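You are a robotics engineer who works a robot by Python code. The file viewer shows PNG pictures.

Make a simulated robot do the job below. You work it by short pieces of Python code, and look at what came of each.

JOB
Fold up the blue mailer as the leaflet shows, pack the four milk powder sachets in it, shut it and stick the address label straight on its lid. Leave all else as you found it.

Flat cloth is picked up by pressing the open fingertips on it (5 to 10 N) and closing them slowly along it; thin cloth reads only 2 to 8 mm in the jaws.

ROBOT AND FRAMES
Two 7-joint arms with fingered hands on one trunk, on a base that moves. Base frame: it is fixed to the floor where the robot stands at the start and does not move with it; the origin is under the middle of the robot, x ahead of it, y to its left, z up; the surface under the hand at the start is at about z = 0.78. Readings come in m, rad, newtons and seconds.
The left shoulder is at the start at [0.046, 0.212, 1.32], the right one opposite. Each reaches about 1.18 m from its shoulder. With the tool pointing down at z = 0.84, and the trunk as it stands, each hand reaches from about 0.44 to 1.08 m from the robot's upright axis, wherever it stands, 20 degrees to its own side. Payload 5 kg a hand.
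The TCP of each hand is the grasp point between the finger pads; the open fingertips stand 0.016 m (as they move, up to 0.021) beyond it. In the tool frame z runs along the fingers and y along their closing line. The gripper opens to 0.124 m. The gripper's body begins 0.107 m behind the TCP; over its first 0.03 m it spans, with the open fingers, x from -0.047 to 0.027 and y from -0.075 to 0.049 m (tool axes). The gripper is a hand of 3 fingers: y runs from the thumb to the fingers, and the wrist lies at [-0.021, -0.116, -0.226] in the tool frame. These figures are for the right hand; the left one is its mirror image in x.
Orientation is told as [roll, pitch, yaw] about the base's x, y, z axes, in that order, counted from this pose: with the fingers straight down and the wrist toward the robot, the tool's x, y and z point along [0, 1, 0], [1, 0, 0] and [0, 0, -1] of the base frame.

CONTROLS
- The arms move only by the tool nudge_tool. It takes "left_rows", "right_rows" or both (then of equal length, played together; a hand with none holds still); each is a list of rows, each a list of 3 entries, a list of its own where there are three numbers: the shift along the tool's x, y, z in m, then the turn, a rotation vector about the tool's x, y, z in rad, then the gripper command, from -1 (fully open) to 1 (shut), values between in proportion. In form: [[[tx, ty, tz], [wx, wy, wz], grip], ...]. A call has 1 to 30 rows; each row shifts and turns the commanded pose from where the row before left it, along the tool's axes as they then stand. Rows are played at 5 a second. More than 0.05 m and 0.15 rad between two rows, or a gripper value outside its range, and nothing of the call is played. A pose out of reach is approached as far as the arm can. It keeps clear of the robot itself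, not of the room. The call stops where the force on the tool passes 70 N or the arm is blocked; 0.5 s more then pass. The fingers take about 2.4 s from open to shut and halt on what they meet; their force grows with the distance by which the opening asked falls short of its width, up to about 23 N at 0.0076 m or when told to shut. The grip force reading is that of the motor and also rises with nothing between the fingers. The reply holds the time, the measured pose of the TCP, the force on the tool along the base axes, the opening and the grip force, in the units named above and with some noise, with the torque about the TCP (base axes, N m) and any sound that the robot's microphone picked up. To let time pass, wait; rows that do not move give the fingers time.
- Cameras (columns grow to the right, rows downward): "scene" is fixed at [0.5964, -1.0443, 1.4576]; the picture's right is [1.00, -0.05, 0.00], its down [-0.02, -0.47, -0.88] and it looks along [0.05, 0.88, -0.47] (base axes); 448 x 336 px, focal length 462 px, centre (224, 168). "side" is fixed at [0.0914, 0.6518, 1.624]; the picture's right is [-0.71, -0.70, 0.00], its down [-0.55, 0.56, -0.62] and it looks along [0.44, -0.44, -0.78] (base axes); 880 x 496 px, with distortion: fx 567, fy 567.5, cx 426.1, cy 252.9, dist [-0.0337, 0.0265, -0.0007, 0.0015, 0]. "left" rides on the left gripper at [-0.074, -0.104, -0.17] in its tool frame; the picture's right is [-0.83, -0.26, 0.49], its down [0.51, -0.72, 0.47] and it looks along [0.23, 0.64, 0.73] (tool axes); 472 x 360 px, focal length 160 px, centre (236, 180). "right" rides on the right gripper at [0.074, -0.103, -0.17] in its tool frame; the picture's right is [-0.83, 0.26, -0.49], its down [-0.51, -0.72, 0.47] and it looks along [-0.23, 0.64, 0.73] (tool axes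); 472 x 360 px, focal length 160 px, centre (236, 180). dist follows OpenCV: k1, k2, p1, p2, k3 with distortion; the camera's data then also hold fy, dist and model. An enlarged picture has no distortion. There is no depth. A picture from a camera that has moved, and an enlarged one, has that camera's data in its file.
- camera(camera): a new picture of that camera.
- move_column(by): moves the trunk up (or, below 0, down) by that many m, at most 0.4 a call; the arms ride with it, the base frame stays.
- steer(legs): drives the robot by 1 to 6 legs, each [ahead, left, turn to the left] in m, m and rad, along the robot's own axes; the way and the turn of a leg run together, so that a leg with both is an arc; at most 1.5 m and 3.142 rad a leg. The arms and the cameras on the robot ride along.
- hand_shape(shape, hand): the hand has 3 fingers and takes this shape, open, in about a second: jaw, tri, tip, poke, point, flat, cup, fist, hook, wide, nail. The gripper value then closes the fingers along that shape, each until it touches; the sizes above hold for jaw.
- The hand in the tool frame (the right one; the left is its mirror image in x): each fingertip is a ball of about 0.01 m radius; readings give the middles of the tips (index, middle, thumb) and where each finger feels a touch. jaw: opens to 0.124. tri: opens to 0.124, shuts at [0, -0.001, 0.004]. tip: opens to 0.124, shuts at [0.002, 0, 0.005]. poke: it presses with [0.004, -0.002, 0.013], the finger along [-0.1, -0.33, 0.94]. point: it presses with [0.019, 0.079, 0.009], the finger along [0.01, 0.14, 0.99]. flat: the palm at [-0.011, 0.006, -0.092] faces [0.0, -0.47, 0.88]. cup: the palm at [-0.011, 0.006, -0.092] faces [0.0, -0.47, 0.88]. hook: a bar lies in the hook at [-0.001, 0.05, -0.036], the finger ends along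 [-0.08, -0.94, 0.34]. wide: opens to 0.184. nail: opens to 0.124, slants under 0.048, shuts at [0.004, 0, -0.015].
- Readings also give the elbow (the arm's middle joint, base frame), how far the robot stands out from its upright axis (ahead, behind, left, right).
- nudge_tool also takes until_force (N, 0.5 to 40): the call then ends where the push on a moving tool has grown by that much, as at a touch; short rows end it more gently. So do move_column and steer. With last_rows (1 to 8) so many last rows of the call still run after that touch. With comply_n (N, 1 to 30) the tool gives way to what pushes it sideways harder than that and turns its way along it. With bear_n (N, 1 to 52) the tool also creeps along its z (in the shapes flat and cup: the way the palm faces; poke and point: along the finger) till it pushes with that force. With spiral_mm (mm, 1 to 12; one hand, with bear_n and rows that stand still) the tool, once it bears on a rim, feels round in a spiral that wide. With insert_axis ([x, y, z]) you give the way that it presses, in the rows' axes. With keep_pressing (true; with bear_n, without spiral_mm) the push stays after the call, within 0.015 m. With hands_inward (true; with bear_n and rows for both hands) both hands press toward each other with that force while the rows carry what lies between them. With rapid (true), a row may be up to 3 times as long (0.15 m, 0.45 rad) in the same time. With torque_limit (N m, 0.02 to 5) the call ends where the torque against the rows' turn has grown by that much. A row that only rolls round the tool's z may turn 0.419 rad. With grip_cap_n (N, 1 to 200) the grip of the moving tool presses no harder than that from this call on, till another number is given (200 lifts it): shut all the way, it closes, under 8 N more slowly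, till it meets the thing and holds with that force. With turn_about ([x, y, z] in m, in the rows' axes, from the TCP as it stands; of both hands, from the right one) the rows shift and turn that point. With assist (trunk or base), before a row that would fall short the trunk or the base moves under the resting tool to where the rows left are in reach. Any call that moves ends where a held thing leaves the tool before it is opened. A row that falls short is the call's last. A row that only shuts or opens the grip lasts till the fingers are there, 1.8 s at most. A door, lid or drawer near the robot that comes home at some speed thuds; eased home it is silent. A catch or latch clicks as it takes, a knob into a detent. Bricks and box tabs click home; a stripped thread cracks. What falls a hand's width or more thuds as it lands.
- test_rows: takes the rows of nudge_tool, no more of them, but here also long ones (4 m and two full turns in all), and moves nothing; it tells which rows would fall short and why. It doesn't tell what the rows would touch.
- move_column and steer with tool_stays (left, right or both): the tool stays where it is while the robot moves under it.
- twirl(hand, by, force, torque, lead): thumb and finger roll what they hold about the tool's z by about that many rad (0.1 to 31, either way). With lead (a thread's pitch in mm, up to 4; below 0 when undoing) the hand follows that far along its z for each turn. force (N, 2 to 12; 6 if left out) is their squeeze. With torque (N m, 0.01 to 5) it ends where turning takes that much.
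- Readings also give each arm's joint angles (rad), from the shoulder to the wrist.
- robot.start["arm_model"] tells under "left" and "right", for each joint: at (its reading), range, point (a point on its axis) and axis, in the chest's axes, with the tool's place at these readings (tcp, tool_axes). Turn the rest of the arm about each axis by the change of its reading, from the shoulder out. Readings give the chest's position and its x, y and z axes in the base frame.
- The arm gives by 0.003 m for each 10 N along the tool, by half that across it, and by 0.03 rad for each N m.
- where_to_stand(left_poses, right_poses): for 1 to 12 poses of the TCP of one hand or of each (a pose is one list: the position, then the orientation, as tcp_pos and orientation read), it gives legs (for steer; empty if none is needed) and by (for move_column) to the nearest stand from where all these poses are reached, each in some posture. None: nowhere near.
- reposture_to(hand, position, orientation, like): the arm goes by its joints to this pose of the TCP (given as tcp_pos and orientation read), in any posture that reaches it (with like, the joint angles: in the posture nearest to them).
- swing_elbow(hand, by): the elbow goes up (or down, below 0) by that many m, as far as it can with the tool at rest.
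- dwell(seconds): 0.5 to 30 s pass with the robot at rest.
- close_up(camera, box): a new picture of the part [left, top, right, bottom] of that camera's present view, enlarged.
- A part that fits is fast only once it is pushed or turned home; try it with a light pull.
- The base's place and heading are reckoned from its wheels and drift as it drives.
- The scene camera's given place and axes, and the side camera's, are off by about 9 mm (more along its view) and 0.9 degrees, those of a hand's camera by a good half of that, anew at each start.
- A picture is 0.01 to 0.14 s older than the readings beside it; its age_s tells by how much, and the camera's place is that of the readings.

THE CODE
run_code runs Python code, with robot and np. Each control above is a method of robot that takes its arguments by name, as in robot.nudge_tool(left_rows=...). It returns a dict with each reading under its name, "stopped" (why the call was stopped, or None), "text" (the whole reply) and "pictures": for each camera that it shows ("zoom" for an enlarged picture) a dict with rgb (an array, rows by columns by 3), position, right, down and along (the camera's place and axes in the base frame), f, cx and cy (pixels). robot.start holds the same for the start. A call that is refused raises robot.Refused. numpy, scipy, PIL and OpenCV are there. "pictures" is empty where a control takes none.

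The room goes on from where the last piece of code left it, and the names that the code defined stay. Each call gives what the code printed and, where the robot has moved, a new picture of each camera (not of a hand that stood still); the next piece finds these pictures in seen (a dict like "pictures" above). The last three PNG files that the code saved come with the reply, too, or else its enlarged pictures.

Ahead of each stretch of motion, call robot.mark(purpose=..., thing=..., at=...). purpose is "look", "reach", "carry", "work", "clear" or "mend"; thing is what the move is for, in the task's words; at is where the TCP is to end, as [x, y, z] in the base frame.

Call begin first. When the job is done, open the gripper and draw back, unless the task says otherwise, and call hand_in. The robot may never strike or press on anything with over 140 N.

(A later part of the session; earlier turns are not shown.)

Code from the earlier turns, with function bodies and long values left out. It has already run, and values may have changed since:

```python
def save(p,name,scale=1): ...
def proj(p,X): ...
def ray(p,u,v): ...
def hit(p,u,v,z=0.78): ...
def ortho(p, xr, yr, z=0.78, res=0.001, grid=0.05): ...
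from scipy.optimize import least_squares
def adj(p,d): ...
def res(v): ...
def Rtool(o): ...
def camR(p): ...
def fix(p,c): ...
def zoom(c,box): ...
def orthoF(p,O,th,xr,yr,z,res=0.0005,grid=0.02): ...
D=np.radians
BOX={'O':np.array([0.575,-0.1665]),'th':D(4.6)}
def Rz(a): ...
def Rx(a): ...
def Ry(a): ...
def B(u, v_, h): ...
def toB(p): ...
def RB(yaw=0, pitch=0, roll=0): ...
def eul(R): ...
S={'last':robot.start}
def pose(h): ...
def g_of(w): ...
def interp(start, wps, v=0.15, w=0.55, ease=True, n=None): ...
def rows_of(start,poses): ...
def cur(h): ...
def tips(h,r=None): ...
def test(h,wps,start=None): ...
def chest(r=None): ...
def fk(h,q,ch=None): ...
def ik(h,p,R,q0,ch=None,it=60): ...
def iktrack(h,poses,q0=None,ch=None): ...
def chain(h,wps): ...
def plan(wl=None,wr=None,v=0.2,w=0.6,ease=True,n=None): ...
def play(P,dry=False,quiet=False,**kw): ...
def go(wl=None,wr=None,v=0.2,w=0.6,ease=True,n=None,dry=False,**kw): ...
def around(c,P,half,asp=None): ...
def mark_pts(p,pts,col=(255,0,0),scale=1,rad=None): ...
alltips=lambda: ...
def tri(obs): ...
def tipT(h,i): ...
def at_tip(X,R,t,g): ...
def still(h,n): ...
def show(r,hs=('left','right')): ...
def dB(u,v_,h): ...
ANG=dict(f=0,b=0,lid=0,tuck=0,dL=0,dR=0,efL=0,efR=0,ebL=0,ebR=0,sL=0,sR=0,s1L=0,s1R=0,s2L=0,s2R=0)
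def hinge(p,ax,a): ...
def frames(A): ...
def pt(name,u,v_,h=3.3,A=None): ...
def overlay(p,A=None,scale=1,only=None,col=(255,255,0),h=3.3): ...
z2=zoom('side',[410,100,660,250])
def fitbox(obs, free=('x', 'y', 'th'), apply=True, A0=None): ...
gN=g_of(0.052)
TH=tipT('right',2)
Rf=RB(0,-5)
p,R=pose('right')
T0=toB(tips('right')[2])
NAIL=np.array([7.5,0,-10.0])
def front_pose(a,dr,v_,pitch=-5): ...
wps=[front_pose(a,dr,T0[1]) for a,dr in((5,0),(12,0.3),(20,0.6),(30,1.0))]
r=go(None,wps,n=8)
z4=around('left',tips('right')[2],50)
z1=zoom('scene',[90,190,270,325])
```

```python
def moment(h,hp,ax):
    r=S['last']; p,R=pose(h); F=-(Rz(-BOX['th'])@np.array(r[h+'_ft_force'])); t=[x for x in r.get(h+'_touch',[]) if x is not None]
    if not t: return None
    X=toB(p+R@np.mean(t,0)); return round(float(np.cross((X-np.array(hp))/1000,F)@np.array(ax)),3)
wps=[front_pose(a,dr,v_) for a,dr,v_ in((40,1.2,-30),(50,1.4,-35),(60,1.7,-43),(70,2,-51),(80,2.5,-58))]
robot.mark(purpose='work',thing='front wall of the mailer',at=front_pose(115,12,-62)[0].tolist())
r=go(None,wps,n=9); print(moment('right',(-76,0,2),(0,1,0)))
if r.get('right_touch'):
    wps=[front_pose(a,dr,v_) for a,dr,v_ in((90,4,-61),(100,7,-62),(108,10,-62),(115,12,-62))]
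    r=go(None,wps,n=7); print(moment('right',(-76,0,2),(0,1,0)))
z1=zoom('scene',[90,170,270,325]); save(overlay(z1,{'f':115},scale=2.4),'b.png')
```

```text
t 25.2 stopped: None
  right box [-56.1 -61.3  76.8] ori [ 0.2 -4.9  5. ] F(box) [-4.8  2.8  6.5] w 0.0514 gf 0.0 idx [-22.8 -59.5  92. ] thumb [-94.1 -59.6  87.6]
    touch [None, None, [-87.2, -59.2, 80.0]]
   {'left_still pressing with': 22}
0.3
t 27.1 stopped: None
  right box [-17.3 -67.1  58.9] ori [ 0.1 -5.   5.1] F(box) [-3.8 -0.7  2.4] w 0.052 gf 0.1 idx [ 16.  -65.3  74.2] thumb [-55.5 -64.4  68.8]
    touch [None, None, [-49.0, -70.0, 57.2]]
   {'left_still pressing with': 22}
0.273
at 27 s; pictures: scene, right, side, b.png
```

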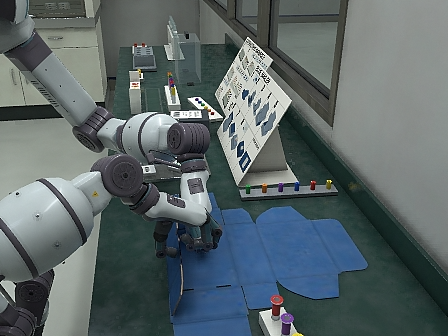

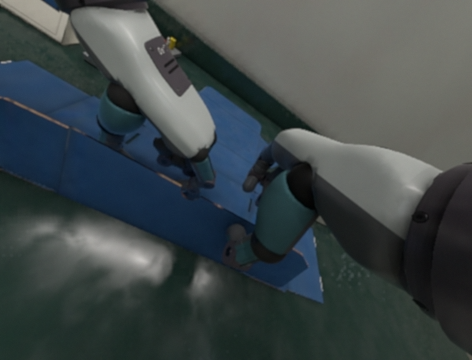

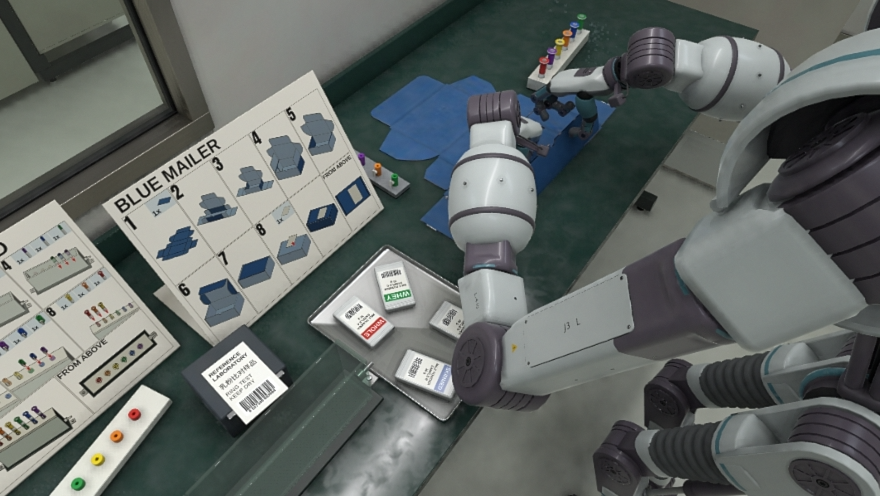

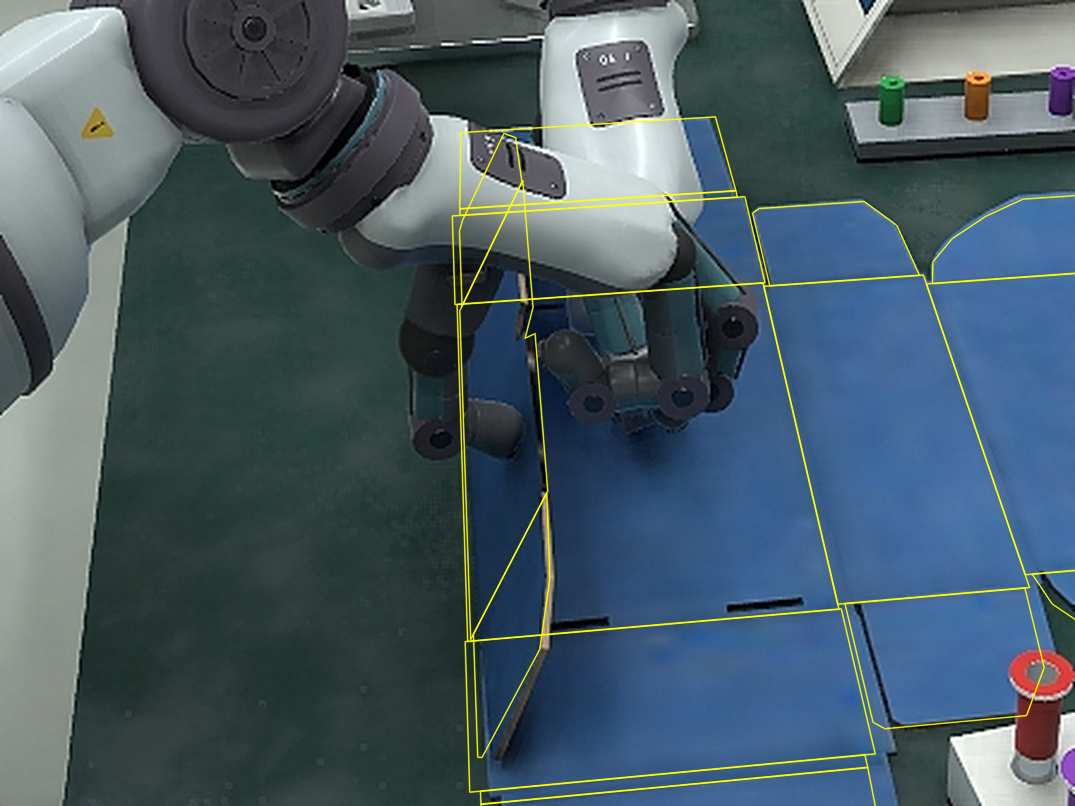

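```python
wps=[at_tip(B(-80,-66,68),RB(0,-5),TH,gN),at_tip(B(-103,-70,66),RB(0,-5),TH,gN)]
robot.mark(purpose='clear',thing='front wall of the mailer',at=wps[-1][0].tolist())
r=go(None,wps,v=0.08)
z1=zoom('scene',[90,170,270,325]); save(overlay(z1,{'f':90},scale=2.4),'a.png')
z2=zoom('side',[410,80,660,250]); save(overlay(z2,{'f':90},scale=1.3),'b.png')
```

```text
t 28.7 stopped: None
  right box [-63.5 -73.5  53.9] ori [-0.1 -5.2  4.7] F(box) [-0.1 -0.1  0.4] w 0.0514 gf 0.1 idx [-30.3 -71.8  69.3] thumb [-100.9  -71.7   64.5]
   {'left_still pressing with': 22}
at 29 s; pictures: scene, right, side, a.png, b.png
```

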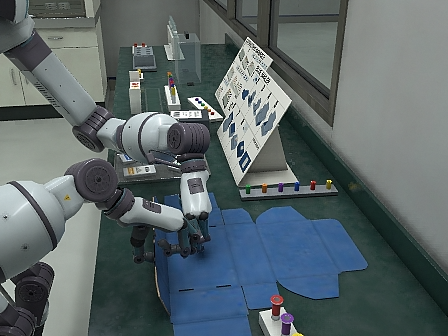

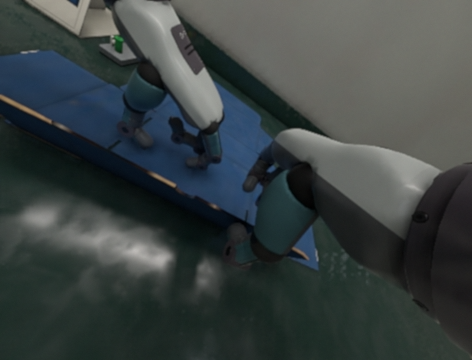

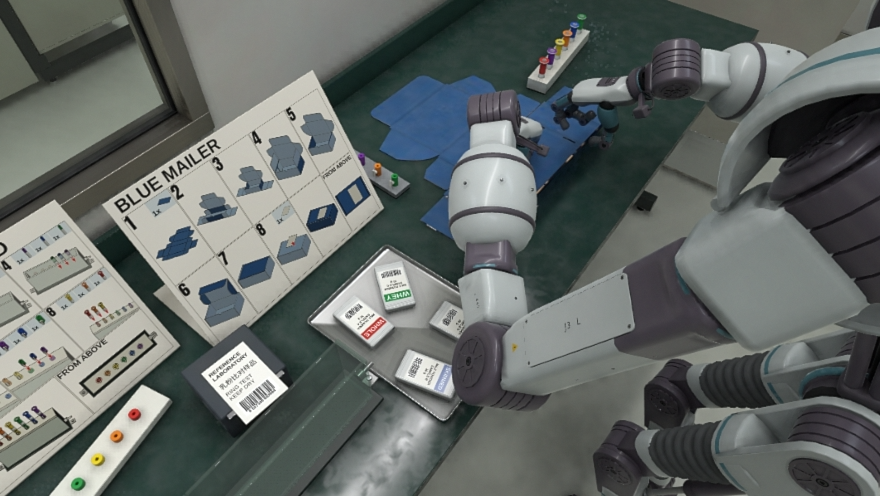

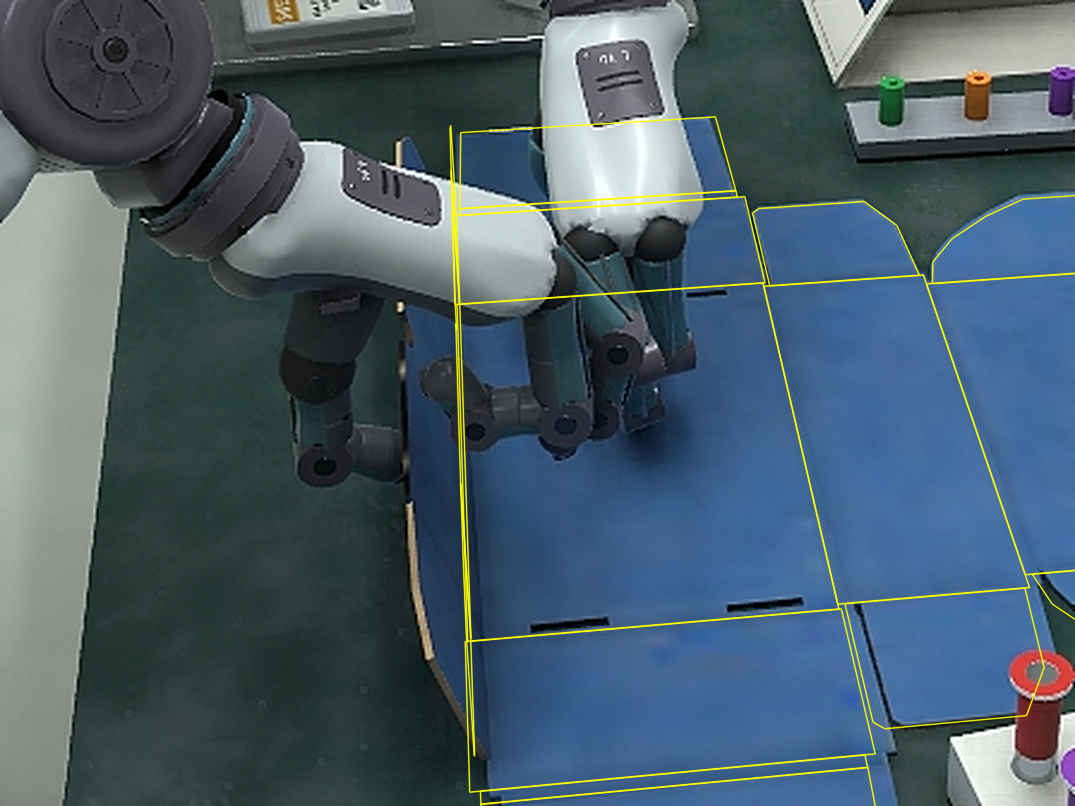

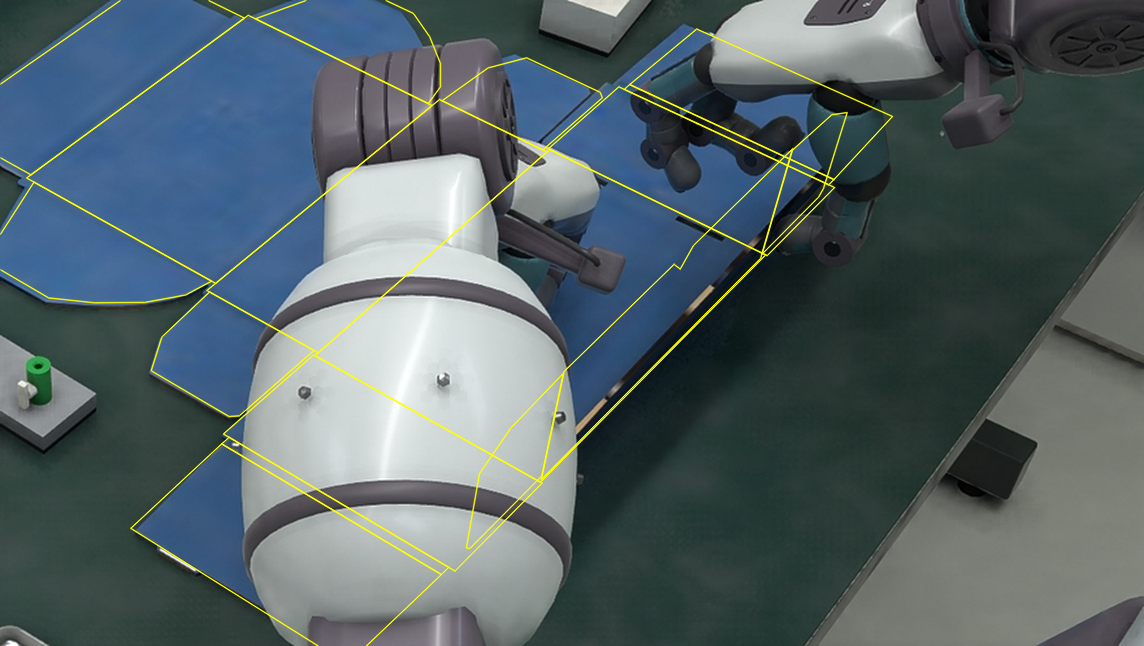

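```python
fitbox([(z1,2.4,'floor',(-40,-114,2),(570,625)),(z1,2.4,'floor',(41,-114,2),(765,604)),(z1,2.4,'sR',(77,-201.5,2),(895,752)),(z2,1.3,'s2L',(71,287,2),(131,530)),(z2,1.3,'s2R',(71,-287,2),(685,25)),(z2,1.3,'dL',(223,181,2),(42,300)),(z1,2.4,'f',(-156,-117,1),(409,503)),(z1,2.4,'efR',(-139,-189,1),(429,658))],free=('x','y','th','f'),A0={'f':70})
r=robot.dwell(seconds=0.5) if False else None
print(S['last']['text'])
```

```text
fit {'x': 4.4, 'y': -0.5, 'th': 0.9, 'f': 72.1} res mm [ 0.4  0.7  0.9  1.4 -0.4  0.5 -0.2  0.1 -0.8  0.1  0.9  0.4 -0.6 -2.
 -0.4 -0.4] O [ 0.5813 -0.1664] th 5.92
clock: 28.7
left_tcp_pos: [0.5725, -0.1155, 0.7848]
left_orientation: [0.004, -0.029, -1.316]
left_ft_force: [2.5, -0.4, 23.1]
left_still pressing with: 22
left_wrist_torque: [-0.55, -0.05, 0.05]
left_width: 0.0545
left_finger_force: 0.1
left_shape: nail
left_fingertips: [[-0.0023, 0.0369, -0.0092], [0.0135, -0.0038, -0.0576], [-0.0009, -0.036, -0.0111]]
left_touch: [[-0.0065, 0.0351, 0.003], -, [0.0047, -0.031, 0.0005]]
left_joint angles: [0.761, 0.288, -0.789, 1.773, 0.819, -1.257, -0.464]
left_elbow: [0.2687, 0.322, 0.907]
right_tcp_pos: [0.52, -0.2446, 0.8339]
right_orientation: [-0.001, -0.091, 0.082]
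right_ft_force: [-0.1, -0.1, 0.4]
right_wrist_torque: [0.01, -0.03, 0.02]
right_width: 0.0514
right_finger_force: 0.1
right_shape: nail
right_fingertips: [[0.0018, 0.0345, -0.0123], [-0.0132, -0.0041, -0.0566], [0.0016, -0.0363, -0.014]]
right_joint angles: [0.244, 0.853, -0.374, 2.304, 0.272, -1.183, 0.738]
right_elbow: [0.0554, -0.5632, 0.9953]
right joints allow a turn about the tool's z of: [2.094, -4.189]
trunk travel left (down, up): [-0.506, 0.058]
robot x, y, heading: [-0.0039, -0.0013, 0.002]
stands out: [0.626, 0.26, 0.409, 0.659]
chest position: [0.0254, 0.0, 1.3261]
chest axes: [[0.9483, -0.0001, -0.3175], [0.0, 1.0, -0.0002], [0.3175, 0.0002, 0.9483]]
at 29 s; pictures: none, as the robot has not moved
```

```python
def front_pose2(a,rr,v_,pitch=-5):
    X=np.array([-76-rr*np.cos(D(a)),v_,1.5+rr*np.sin(D(a))])-np.array([7.5,0,-11.5])
    return at_tip(B(*X),RB(0,pitch),TH,gN)
wps=[front_pose2(a,rr,-66) for a,rr in((90,60),(105,62),(118,63),(129,63))]
robot.mark(purpose='work',thing='front wall of the mailer',at=wps[-1][0].tolist())
r=go(None,wps,v=0.07); print(moment('right',(-76,0,2),(0,1,0))); show(r,('left',))
z1=zoom('scene',[90,170,270,325]); save(overlay(z1,{'f':128},scale=2.4),'a.png')
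save(overlay(fix(robot.camera(camera='left')['pictures']['left'],'left'),{'f':128},scale=2),'b.png')
```

```text
t 30.6 stopped: None
  right box [ -5.3 -69.8  52.5] ori [ 0.  -5.   5.9] F(box) [-4.  -0.3  1.9] w 0.0519 gf 0.0 idx [ 28.  -68.   67.8] thumb [-43.1 -68.3  62.3]
    touch [None, None, [-36.9, -71.4, 50.2]]
   {'left_still pressing with': 22}
0.265
t 30.6 stopped: None
  left box [-3.4 51.8  5. ] ori [  0.3  -0.8 -75.6] F(box) [ 4.4 -2.8 22.5] w 0.0543 gf 0.1 idx [-0.4 15.1 14.7] thumb [-11.3  89.2  15.4]
    touch [[-4.6, 16.3, 3.5], None, [-5.7, 85.3, 2.0]]
   {'left_still pressing with': 22}
at 31 s; pictures: scene, right, side, a.png, b.png
```

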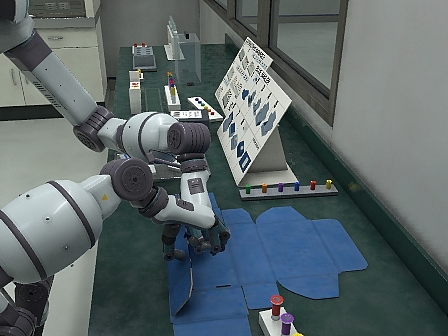

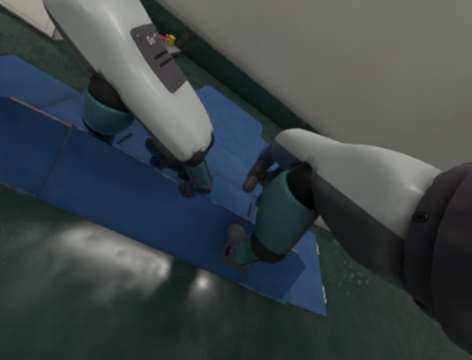

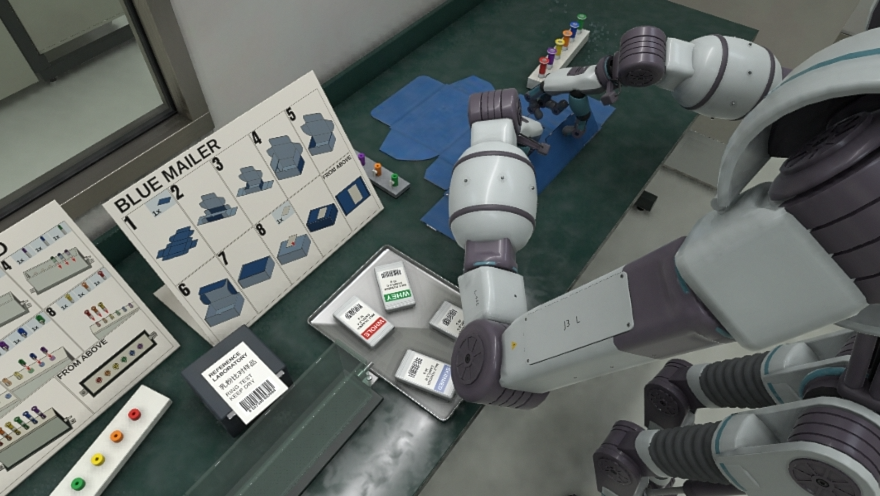

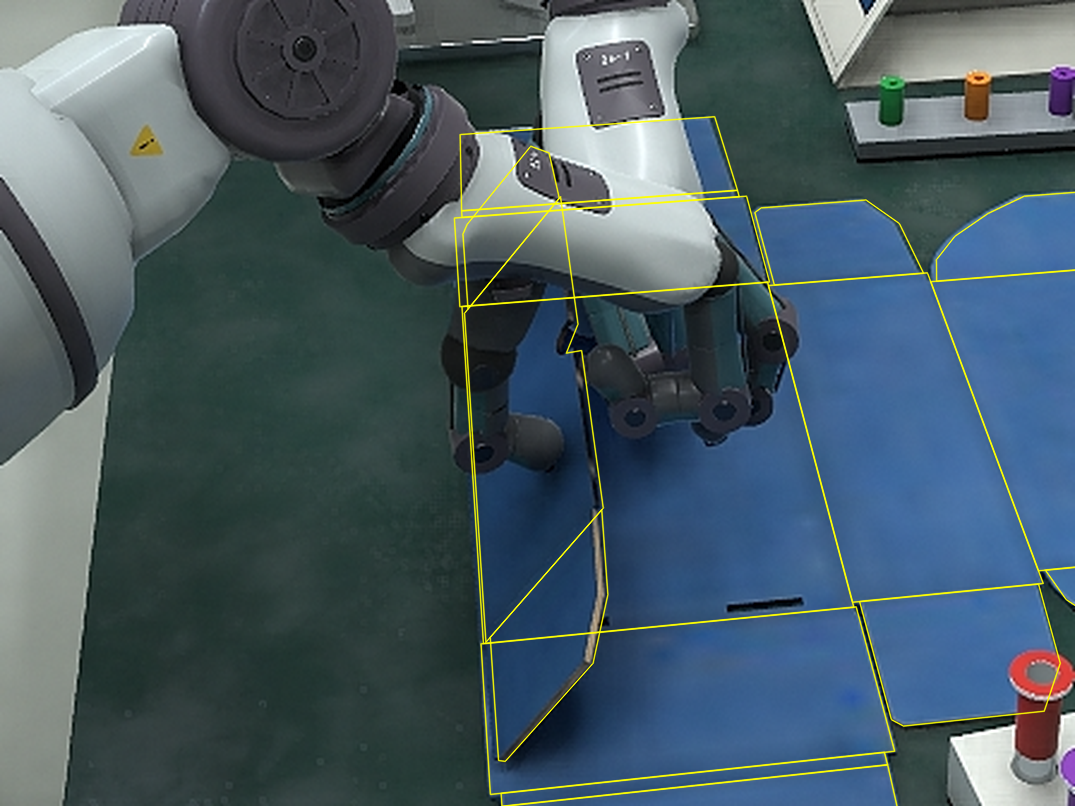

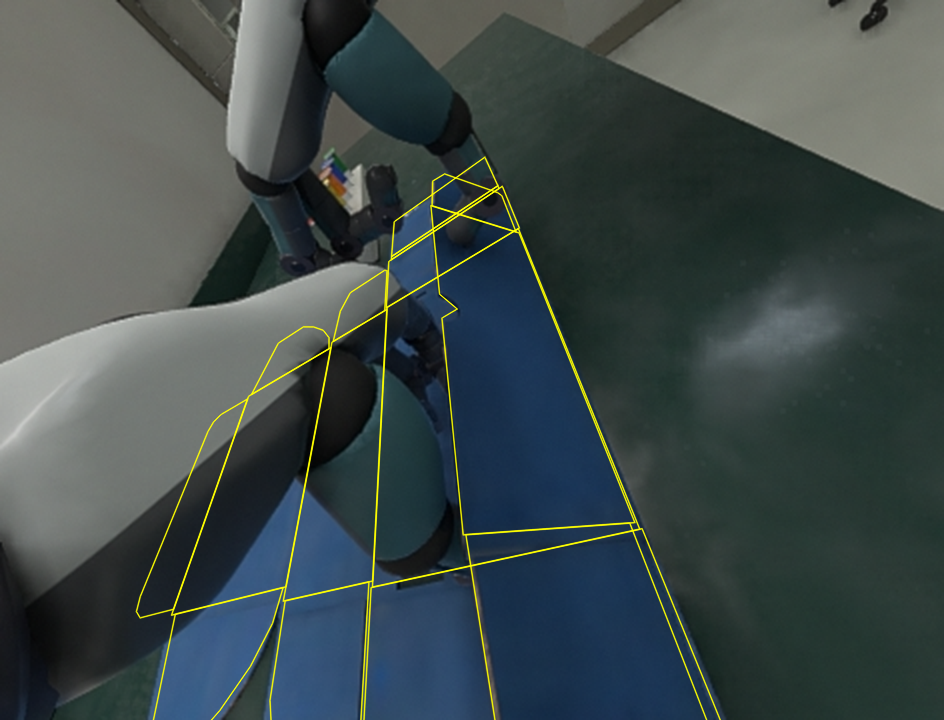

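```python
robot.mark(purpose='clear',thing='front wall of the mailer',at=at_tip(B(-100,-70,105),RB(0,-5),TH,gN)[0].tolist())
r=go(None,[front_pose2(118,64,-67),front_pose2(106,66,-67)],n=3,ease=False); print(moment('right',(-76,0,2),(0,1,0)))
z1=zoom('scene',[90,170,270,325]); save(overlay(z1,{'f':106},scale=2.4),'a.png')
r=go(None,[at_tip(B(-92,-69,82),RB(0,-5),TH,gN),at_tip(B(-95,-80,112),RB(0,-3),TH,gN)],v=0.12)
z1=zoom('scene',[90,170,270,325]); save(overlay(z1,{'f':86},scale=2.4),'b.png')
```

```text
t 31.7 stopped: None
  right box [-27.  -69.5  67. ] ori [-0.2 -5.2  5.8] F(box) [-0.8 -0.4  0.7] w 0.0515 gf 0.1 idx [  6.3 -67.7  82.4] thumb [-64.4 -67.5  77.4]
    touch [None, None, [-55.5, -70.5, 69.3]]
   {'left_still pressing with': 22}
0.071
t 33.2 stopped: None
  right box [-57.1 -84.  100.4] ori [ 0.2 -3.   6. ] F(box) [-0.2  0.2 -0.9] w 0.0518 gf 0.1 idx [-23.3 -82.2 114.5] thumb [-93.8 -83.2 111. ]
   {'left_still pressing with': 22}
at 33 s; pictures: scene, right, side, a.png, b.png
```

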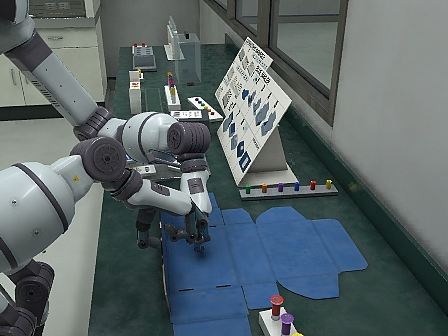

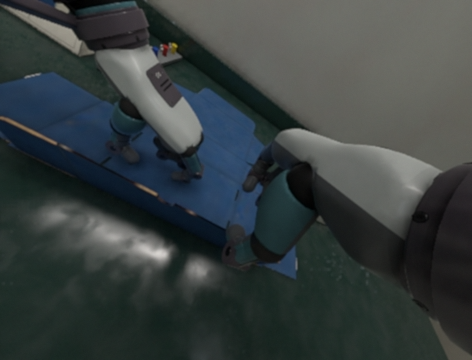

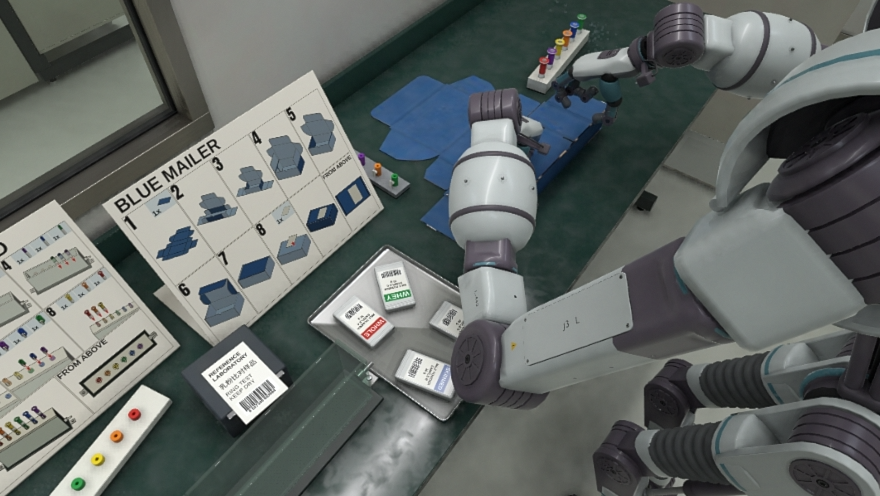

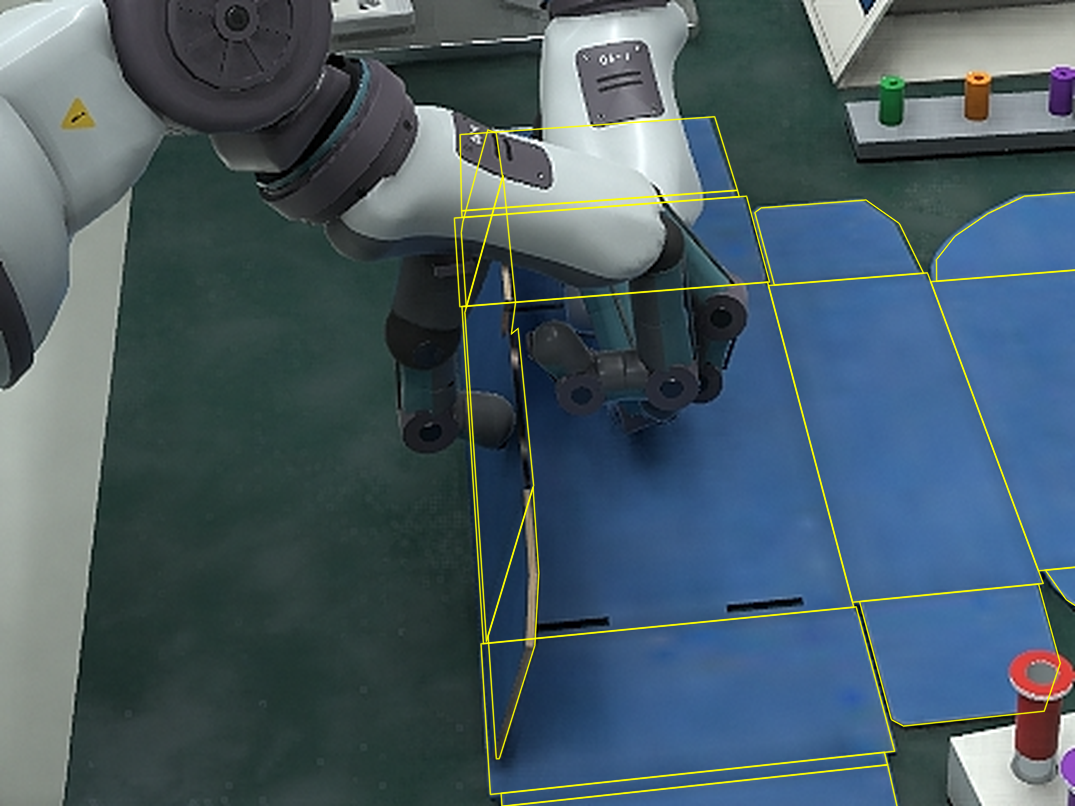

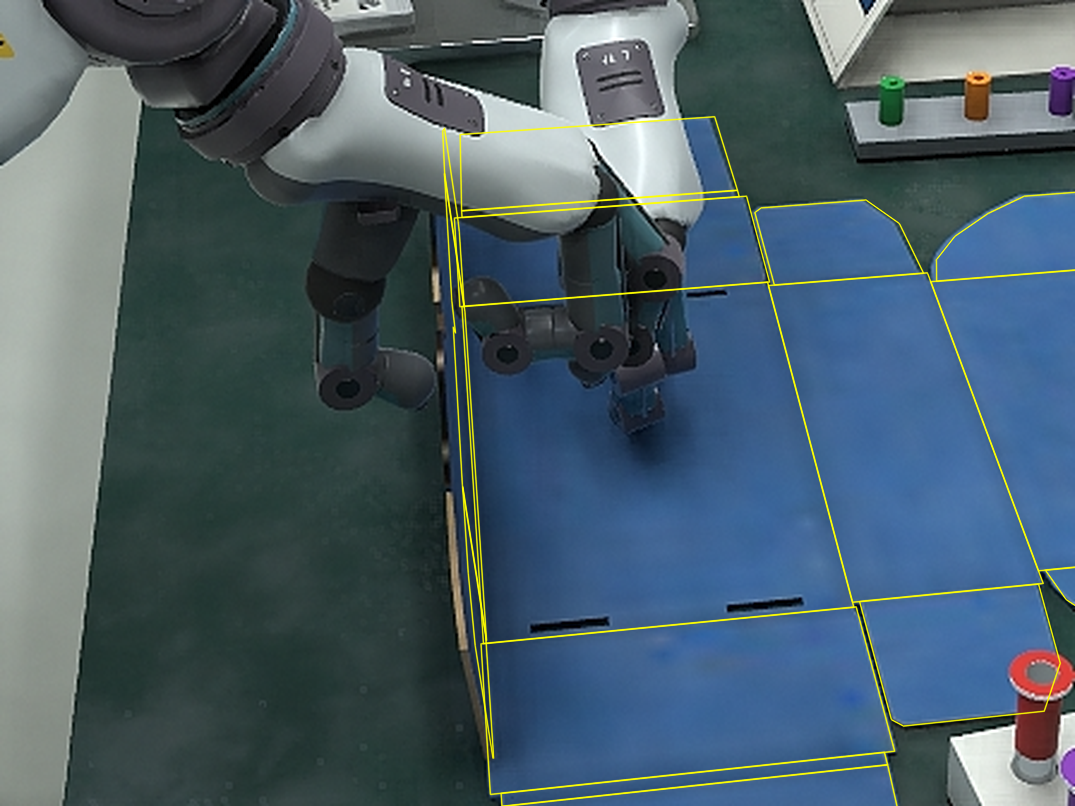

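```python
ANG['f']=83.5
IXL=np.array([0.0007,0.0677,0.004])
gI=g_of(0.040); IX=np.array([0.003,0.029,-0.0145]); Ri=RB(0,4)
wl=[(B(-5,75,28),RB(-82),g_of(0.07)),at_tip(B(-12,150,32),RB(-88),IXL,-1),at_tip(B(-12,186,17),RB(-90),IXL,-1)]
wr=[(B(60,-80,105),RB(0),g_of(0.048)),(B(260,0,65),RB(0,2),gI),at_tip(B(393,70,17),Ri,IX,gI)]
P=plan(wl,wr,v=0.2); play(P,dry=True)
robot.mark(purpose='reach',thing='lid of the mailer',at=wr[-1][0].tolist())
r=play(P); print(r['right_fingertips'],r['left_fingertips'])
r=robot.nudge_tool(left_rows=still('left',5),bear_n=20,keep_pressing=True); show(r,('left',))
z1=zoom('scene',[130,170,400,335]); save(overlay(z1,scale=2.4),'a.png')
z2=zoom('side',[350,50,660,250]); save(overlay(z2,scale=1.3),'b.png')
z3=around('right',tips('right')[0],60); save(overlay(z3,scale=2),'c.png')
```

```text
rows 14 ['every row is in reach', 'left fingertips at the last pose, as now bent (base frame): [[0.545, 0.05, 0.799], [0.556, 0.092, 0.849], [0.537, 0.125, 0.802]]']
t 36.7 stopped: None
  left box [-11.1 254.8  13.1] ori [ -0.3  -0.1 -84.3] F(box) [-0.6 -1.1  2.4] w 0.1184 gf 0.1 idx [-11.7 181.5  10.5] thumb [-10.5 328.1  11. ]
    touch [[-12.0, 181.9, 2.8], None, None]
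  right box [361.7  66.4   2.3] ori [-0.1  4.2  6.1] F(box) [-0.9 -0.6 -0.3] w 0.0399 gf 0.0 idx [392.   71.2  14.2] thumb [332.   69.2  20. ]
[[0.0046, 0.0294, -0.0141], [-0.0132, -0.0041, -0.0566], [0.0029, -0.0309, -0.0155]] [[-0.0003, 0.0733, 0.0027], [0.0135, -0.0038, -0.0576], [0.0004, -0.0733, 0.002]]
t 38.6 stopped: None
  left box [-12.1 252.9  13. ] ori [ -0.1  -1.5 -84.3] F(box) [ 0.3 -4.3 21.3] w 0.1165 gf 0.1 idx [-12.3 185.   11.1] thumb [-12.4 326.3  10.2]
    touch [[-13.9, 181.1, 3.8], None, [-12.0, 328.4, 1.8]]
   {'left_mean force': [-0.29, -1.27, 16.02], 'left_still pressing with': 20, 'right_mean force': [0.08, -0.03, 0.05]}
at 43 s; pictures: scene, right, left, side, a.png, b.png, c.png
```

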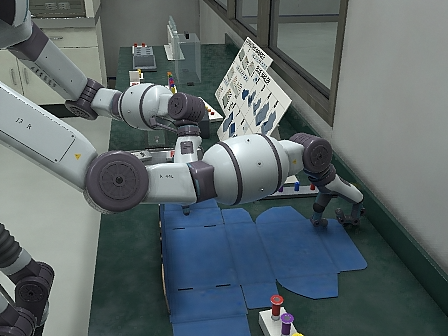

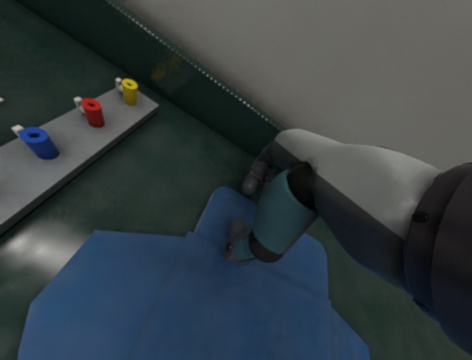

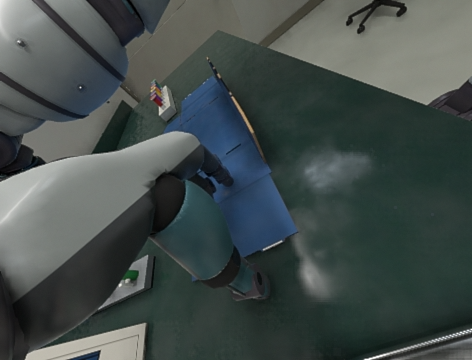

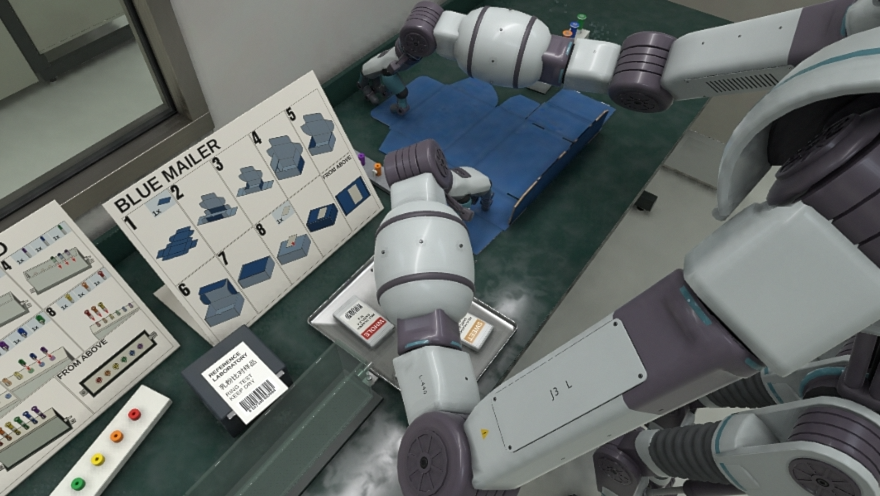

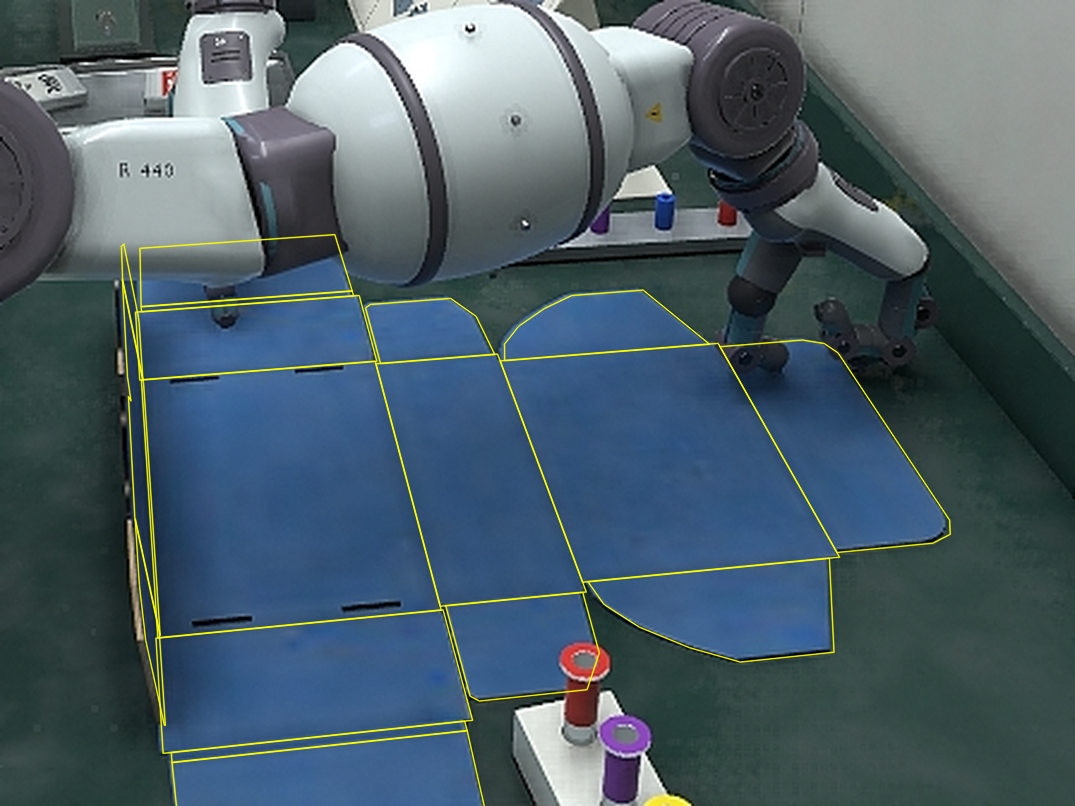

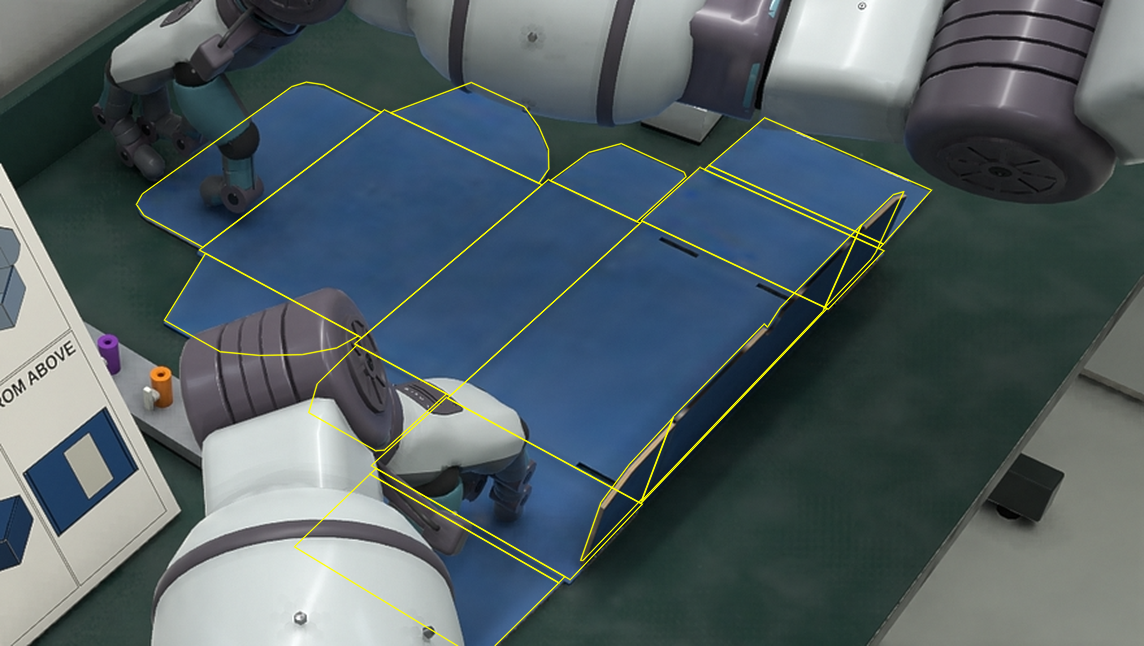

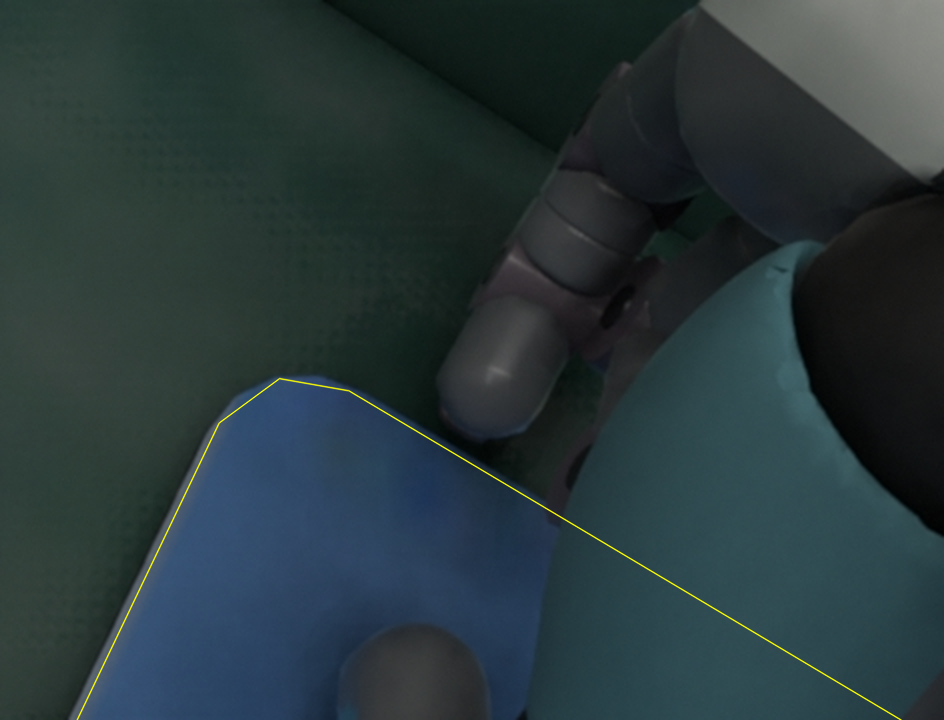

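```python
r=S['last']; print(r['left_wrist_torque'],r['left_ft_force'],r['right_joint angles'],r['right_elbow'])
Tq=Rz(-BOX['th'])@np.array(r['left_wrist_torque']); F=Rz(-BOX['th'])@np.array(r['left_ft_force'])
print('centre of pressure v',toB(r['left_tcp_pos'])[1]+(Tq[0]-0.011*F[1])/F[2]*1000)
robot.mark(purpose='work',thing='lid of the mailer',at=(pose('right')[0]+dB(-11,0,-3)).tolist())
p,R=pose('right')
rows=still('right',3)+rows_of(cur('right'),interp(cur('right'),[(p+dB(-10,0,0),R,gI)],n=7,ease=False))
r=robot.nudge_tool(right_rows=rows,bear_n=3); show(r,('right',))
z3=around('right',tips('right')[0],30); save(overlay(z3,scale=2),'c.png')
z1=around('scene',tips('right')[0],38); save(z1,'b.png',2)
```

```text
[-0.82, -0.07, -0.04] [0.7, -4.3, 21.3] [1.189, 0.138, -0.677, 0.911, 0.386, -1.058, 0.36] [0.4288, -0.2567, 1.0309]
centre of pressure v 216.51449300160272
t 46.0 stopped: None
  right box [353.4  66.1  -0.9] ori [0.1 3.8 6. ] F(box) [ 6.7 -1.3  2.9] w 0.0451 gf 0.0 idx [387.4  69.1  10.8] thumb [323.6  69.   16.6]
    touch [[380.3, 65.7, 2.0], None, None]
   {'left_still pressing with': 20}
at 49 s; pictures: scene, right, side, c.png, b.png
```

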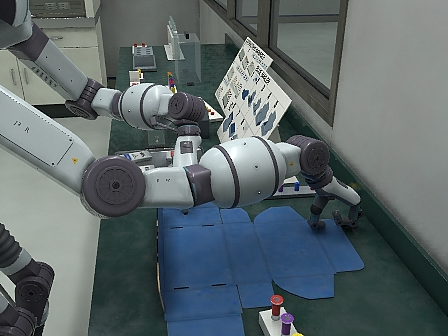

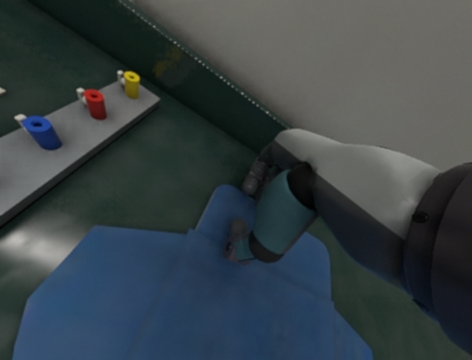

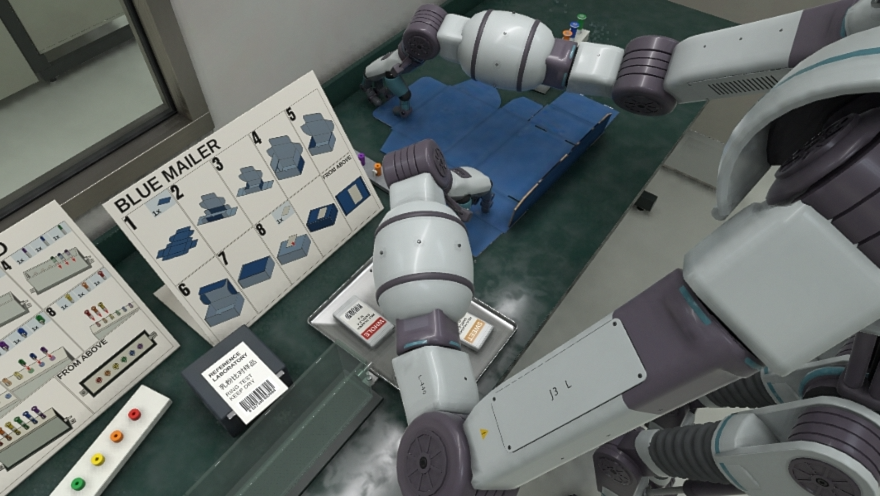

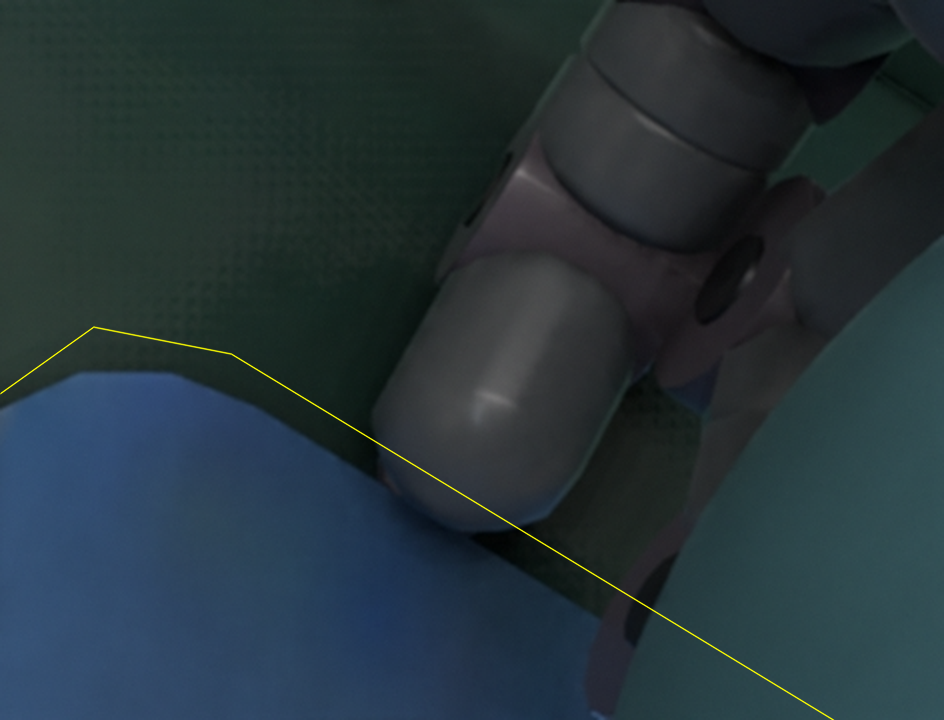

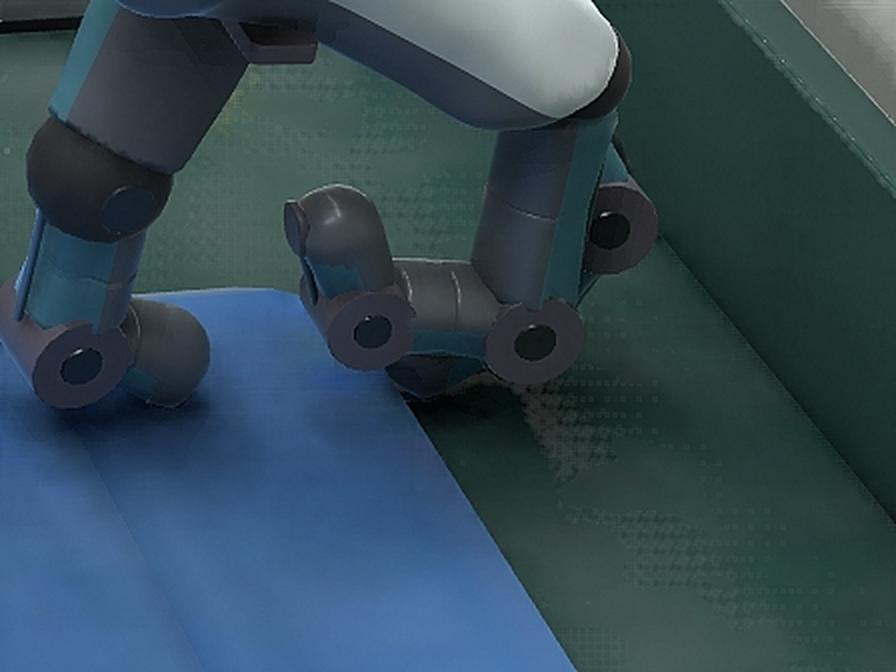

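```python
z1=zoom('scene',[130,170,400,335]); save(overlay(z1,scale=2.4),'a.png')
z2=zoom('side',[350,50,660,250]); save(overlay(z2,scale=1.3),'b.png')
z4=zoom('left',[160,50,340,310]); save(overlay(z4,scale=2),'c.png')
show(S['last']); print(S['last']['left_wrist_torque'])
```

```text
t 46.0 stopped: None
  left box [-11.9 254.4  13.4] ori [ -0.1  -1.4 -84.5] F(box) [-2.2 -1.1 21.1] w 0.1046 gf 0.2 idx [-13.4 188.1  10.4] thumb [-11.8 323.1  10.2]
    touch [[-17.7, 181.0, 2.7], None, [-16.2, 331.5, -0.3]]
  right box [353.4  66.1  -0.9] ori [0.1 3.8 6. ] F(box) [ 6.7 -1.3  2.9] w 0.0451 gf 0.0 idx [387.4  69.1  10.8] thumb [323.6  69.   16.6]
    touch [[380.3, 65.7, 2.0], None, None]
   {'left_still pressing with': 20}
[-0.76, 0.01, -0.11]
at 53 s; pictures: a.png, b.png, c.png
```

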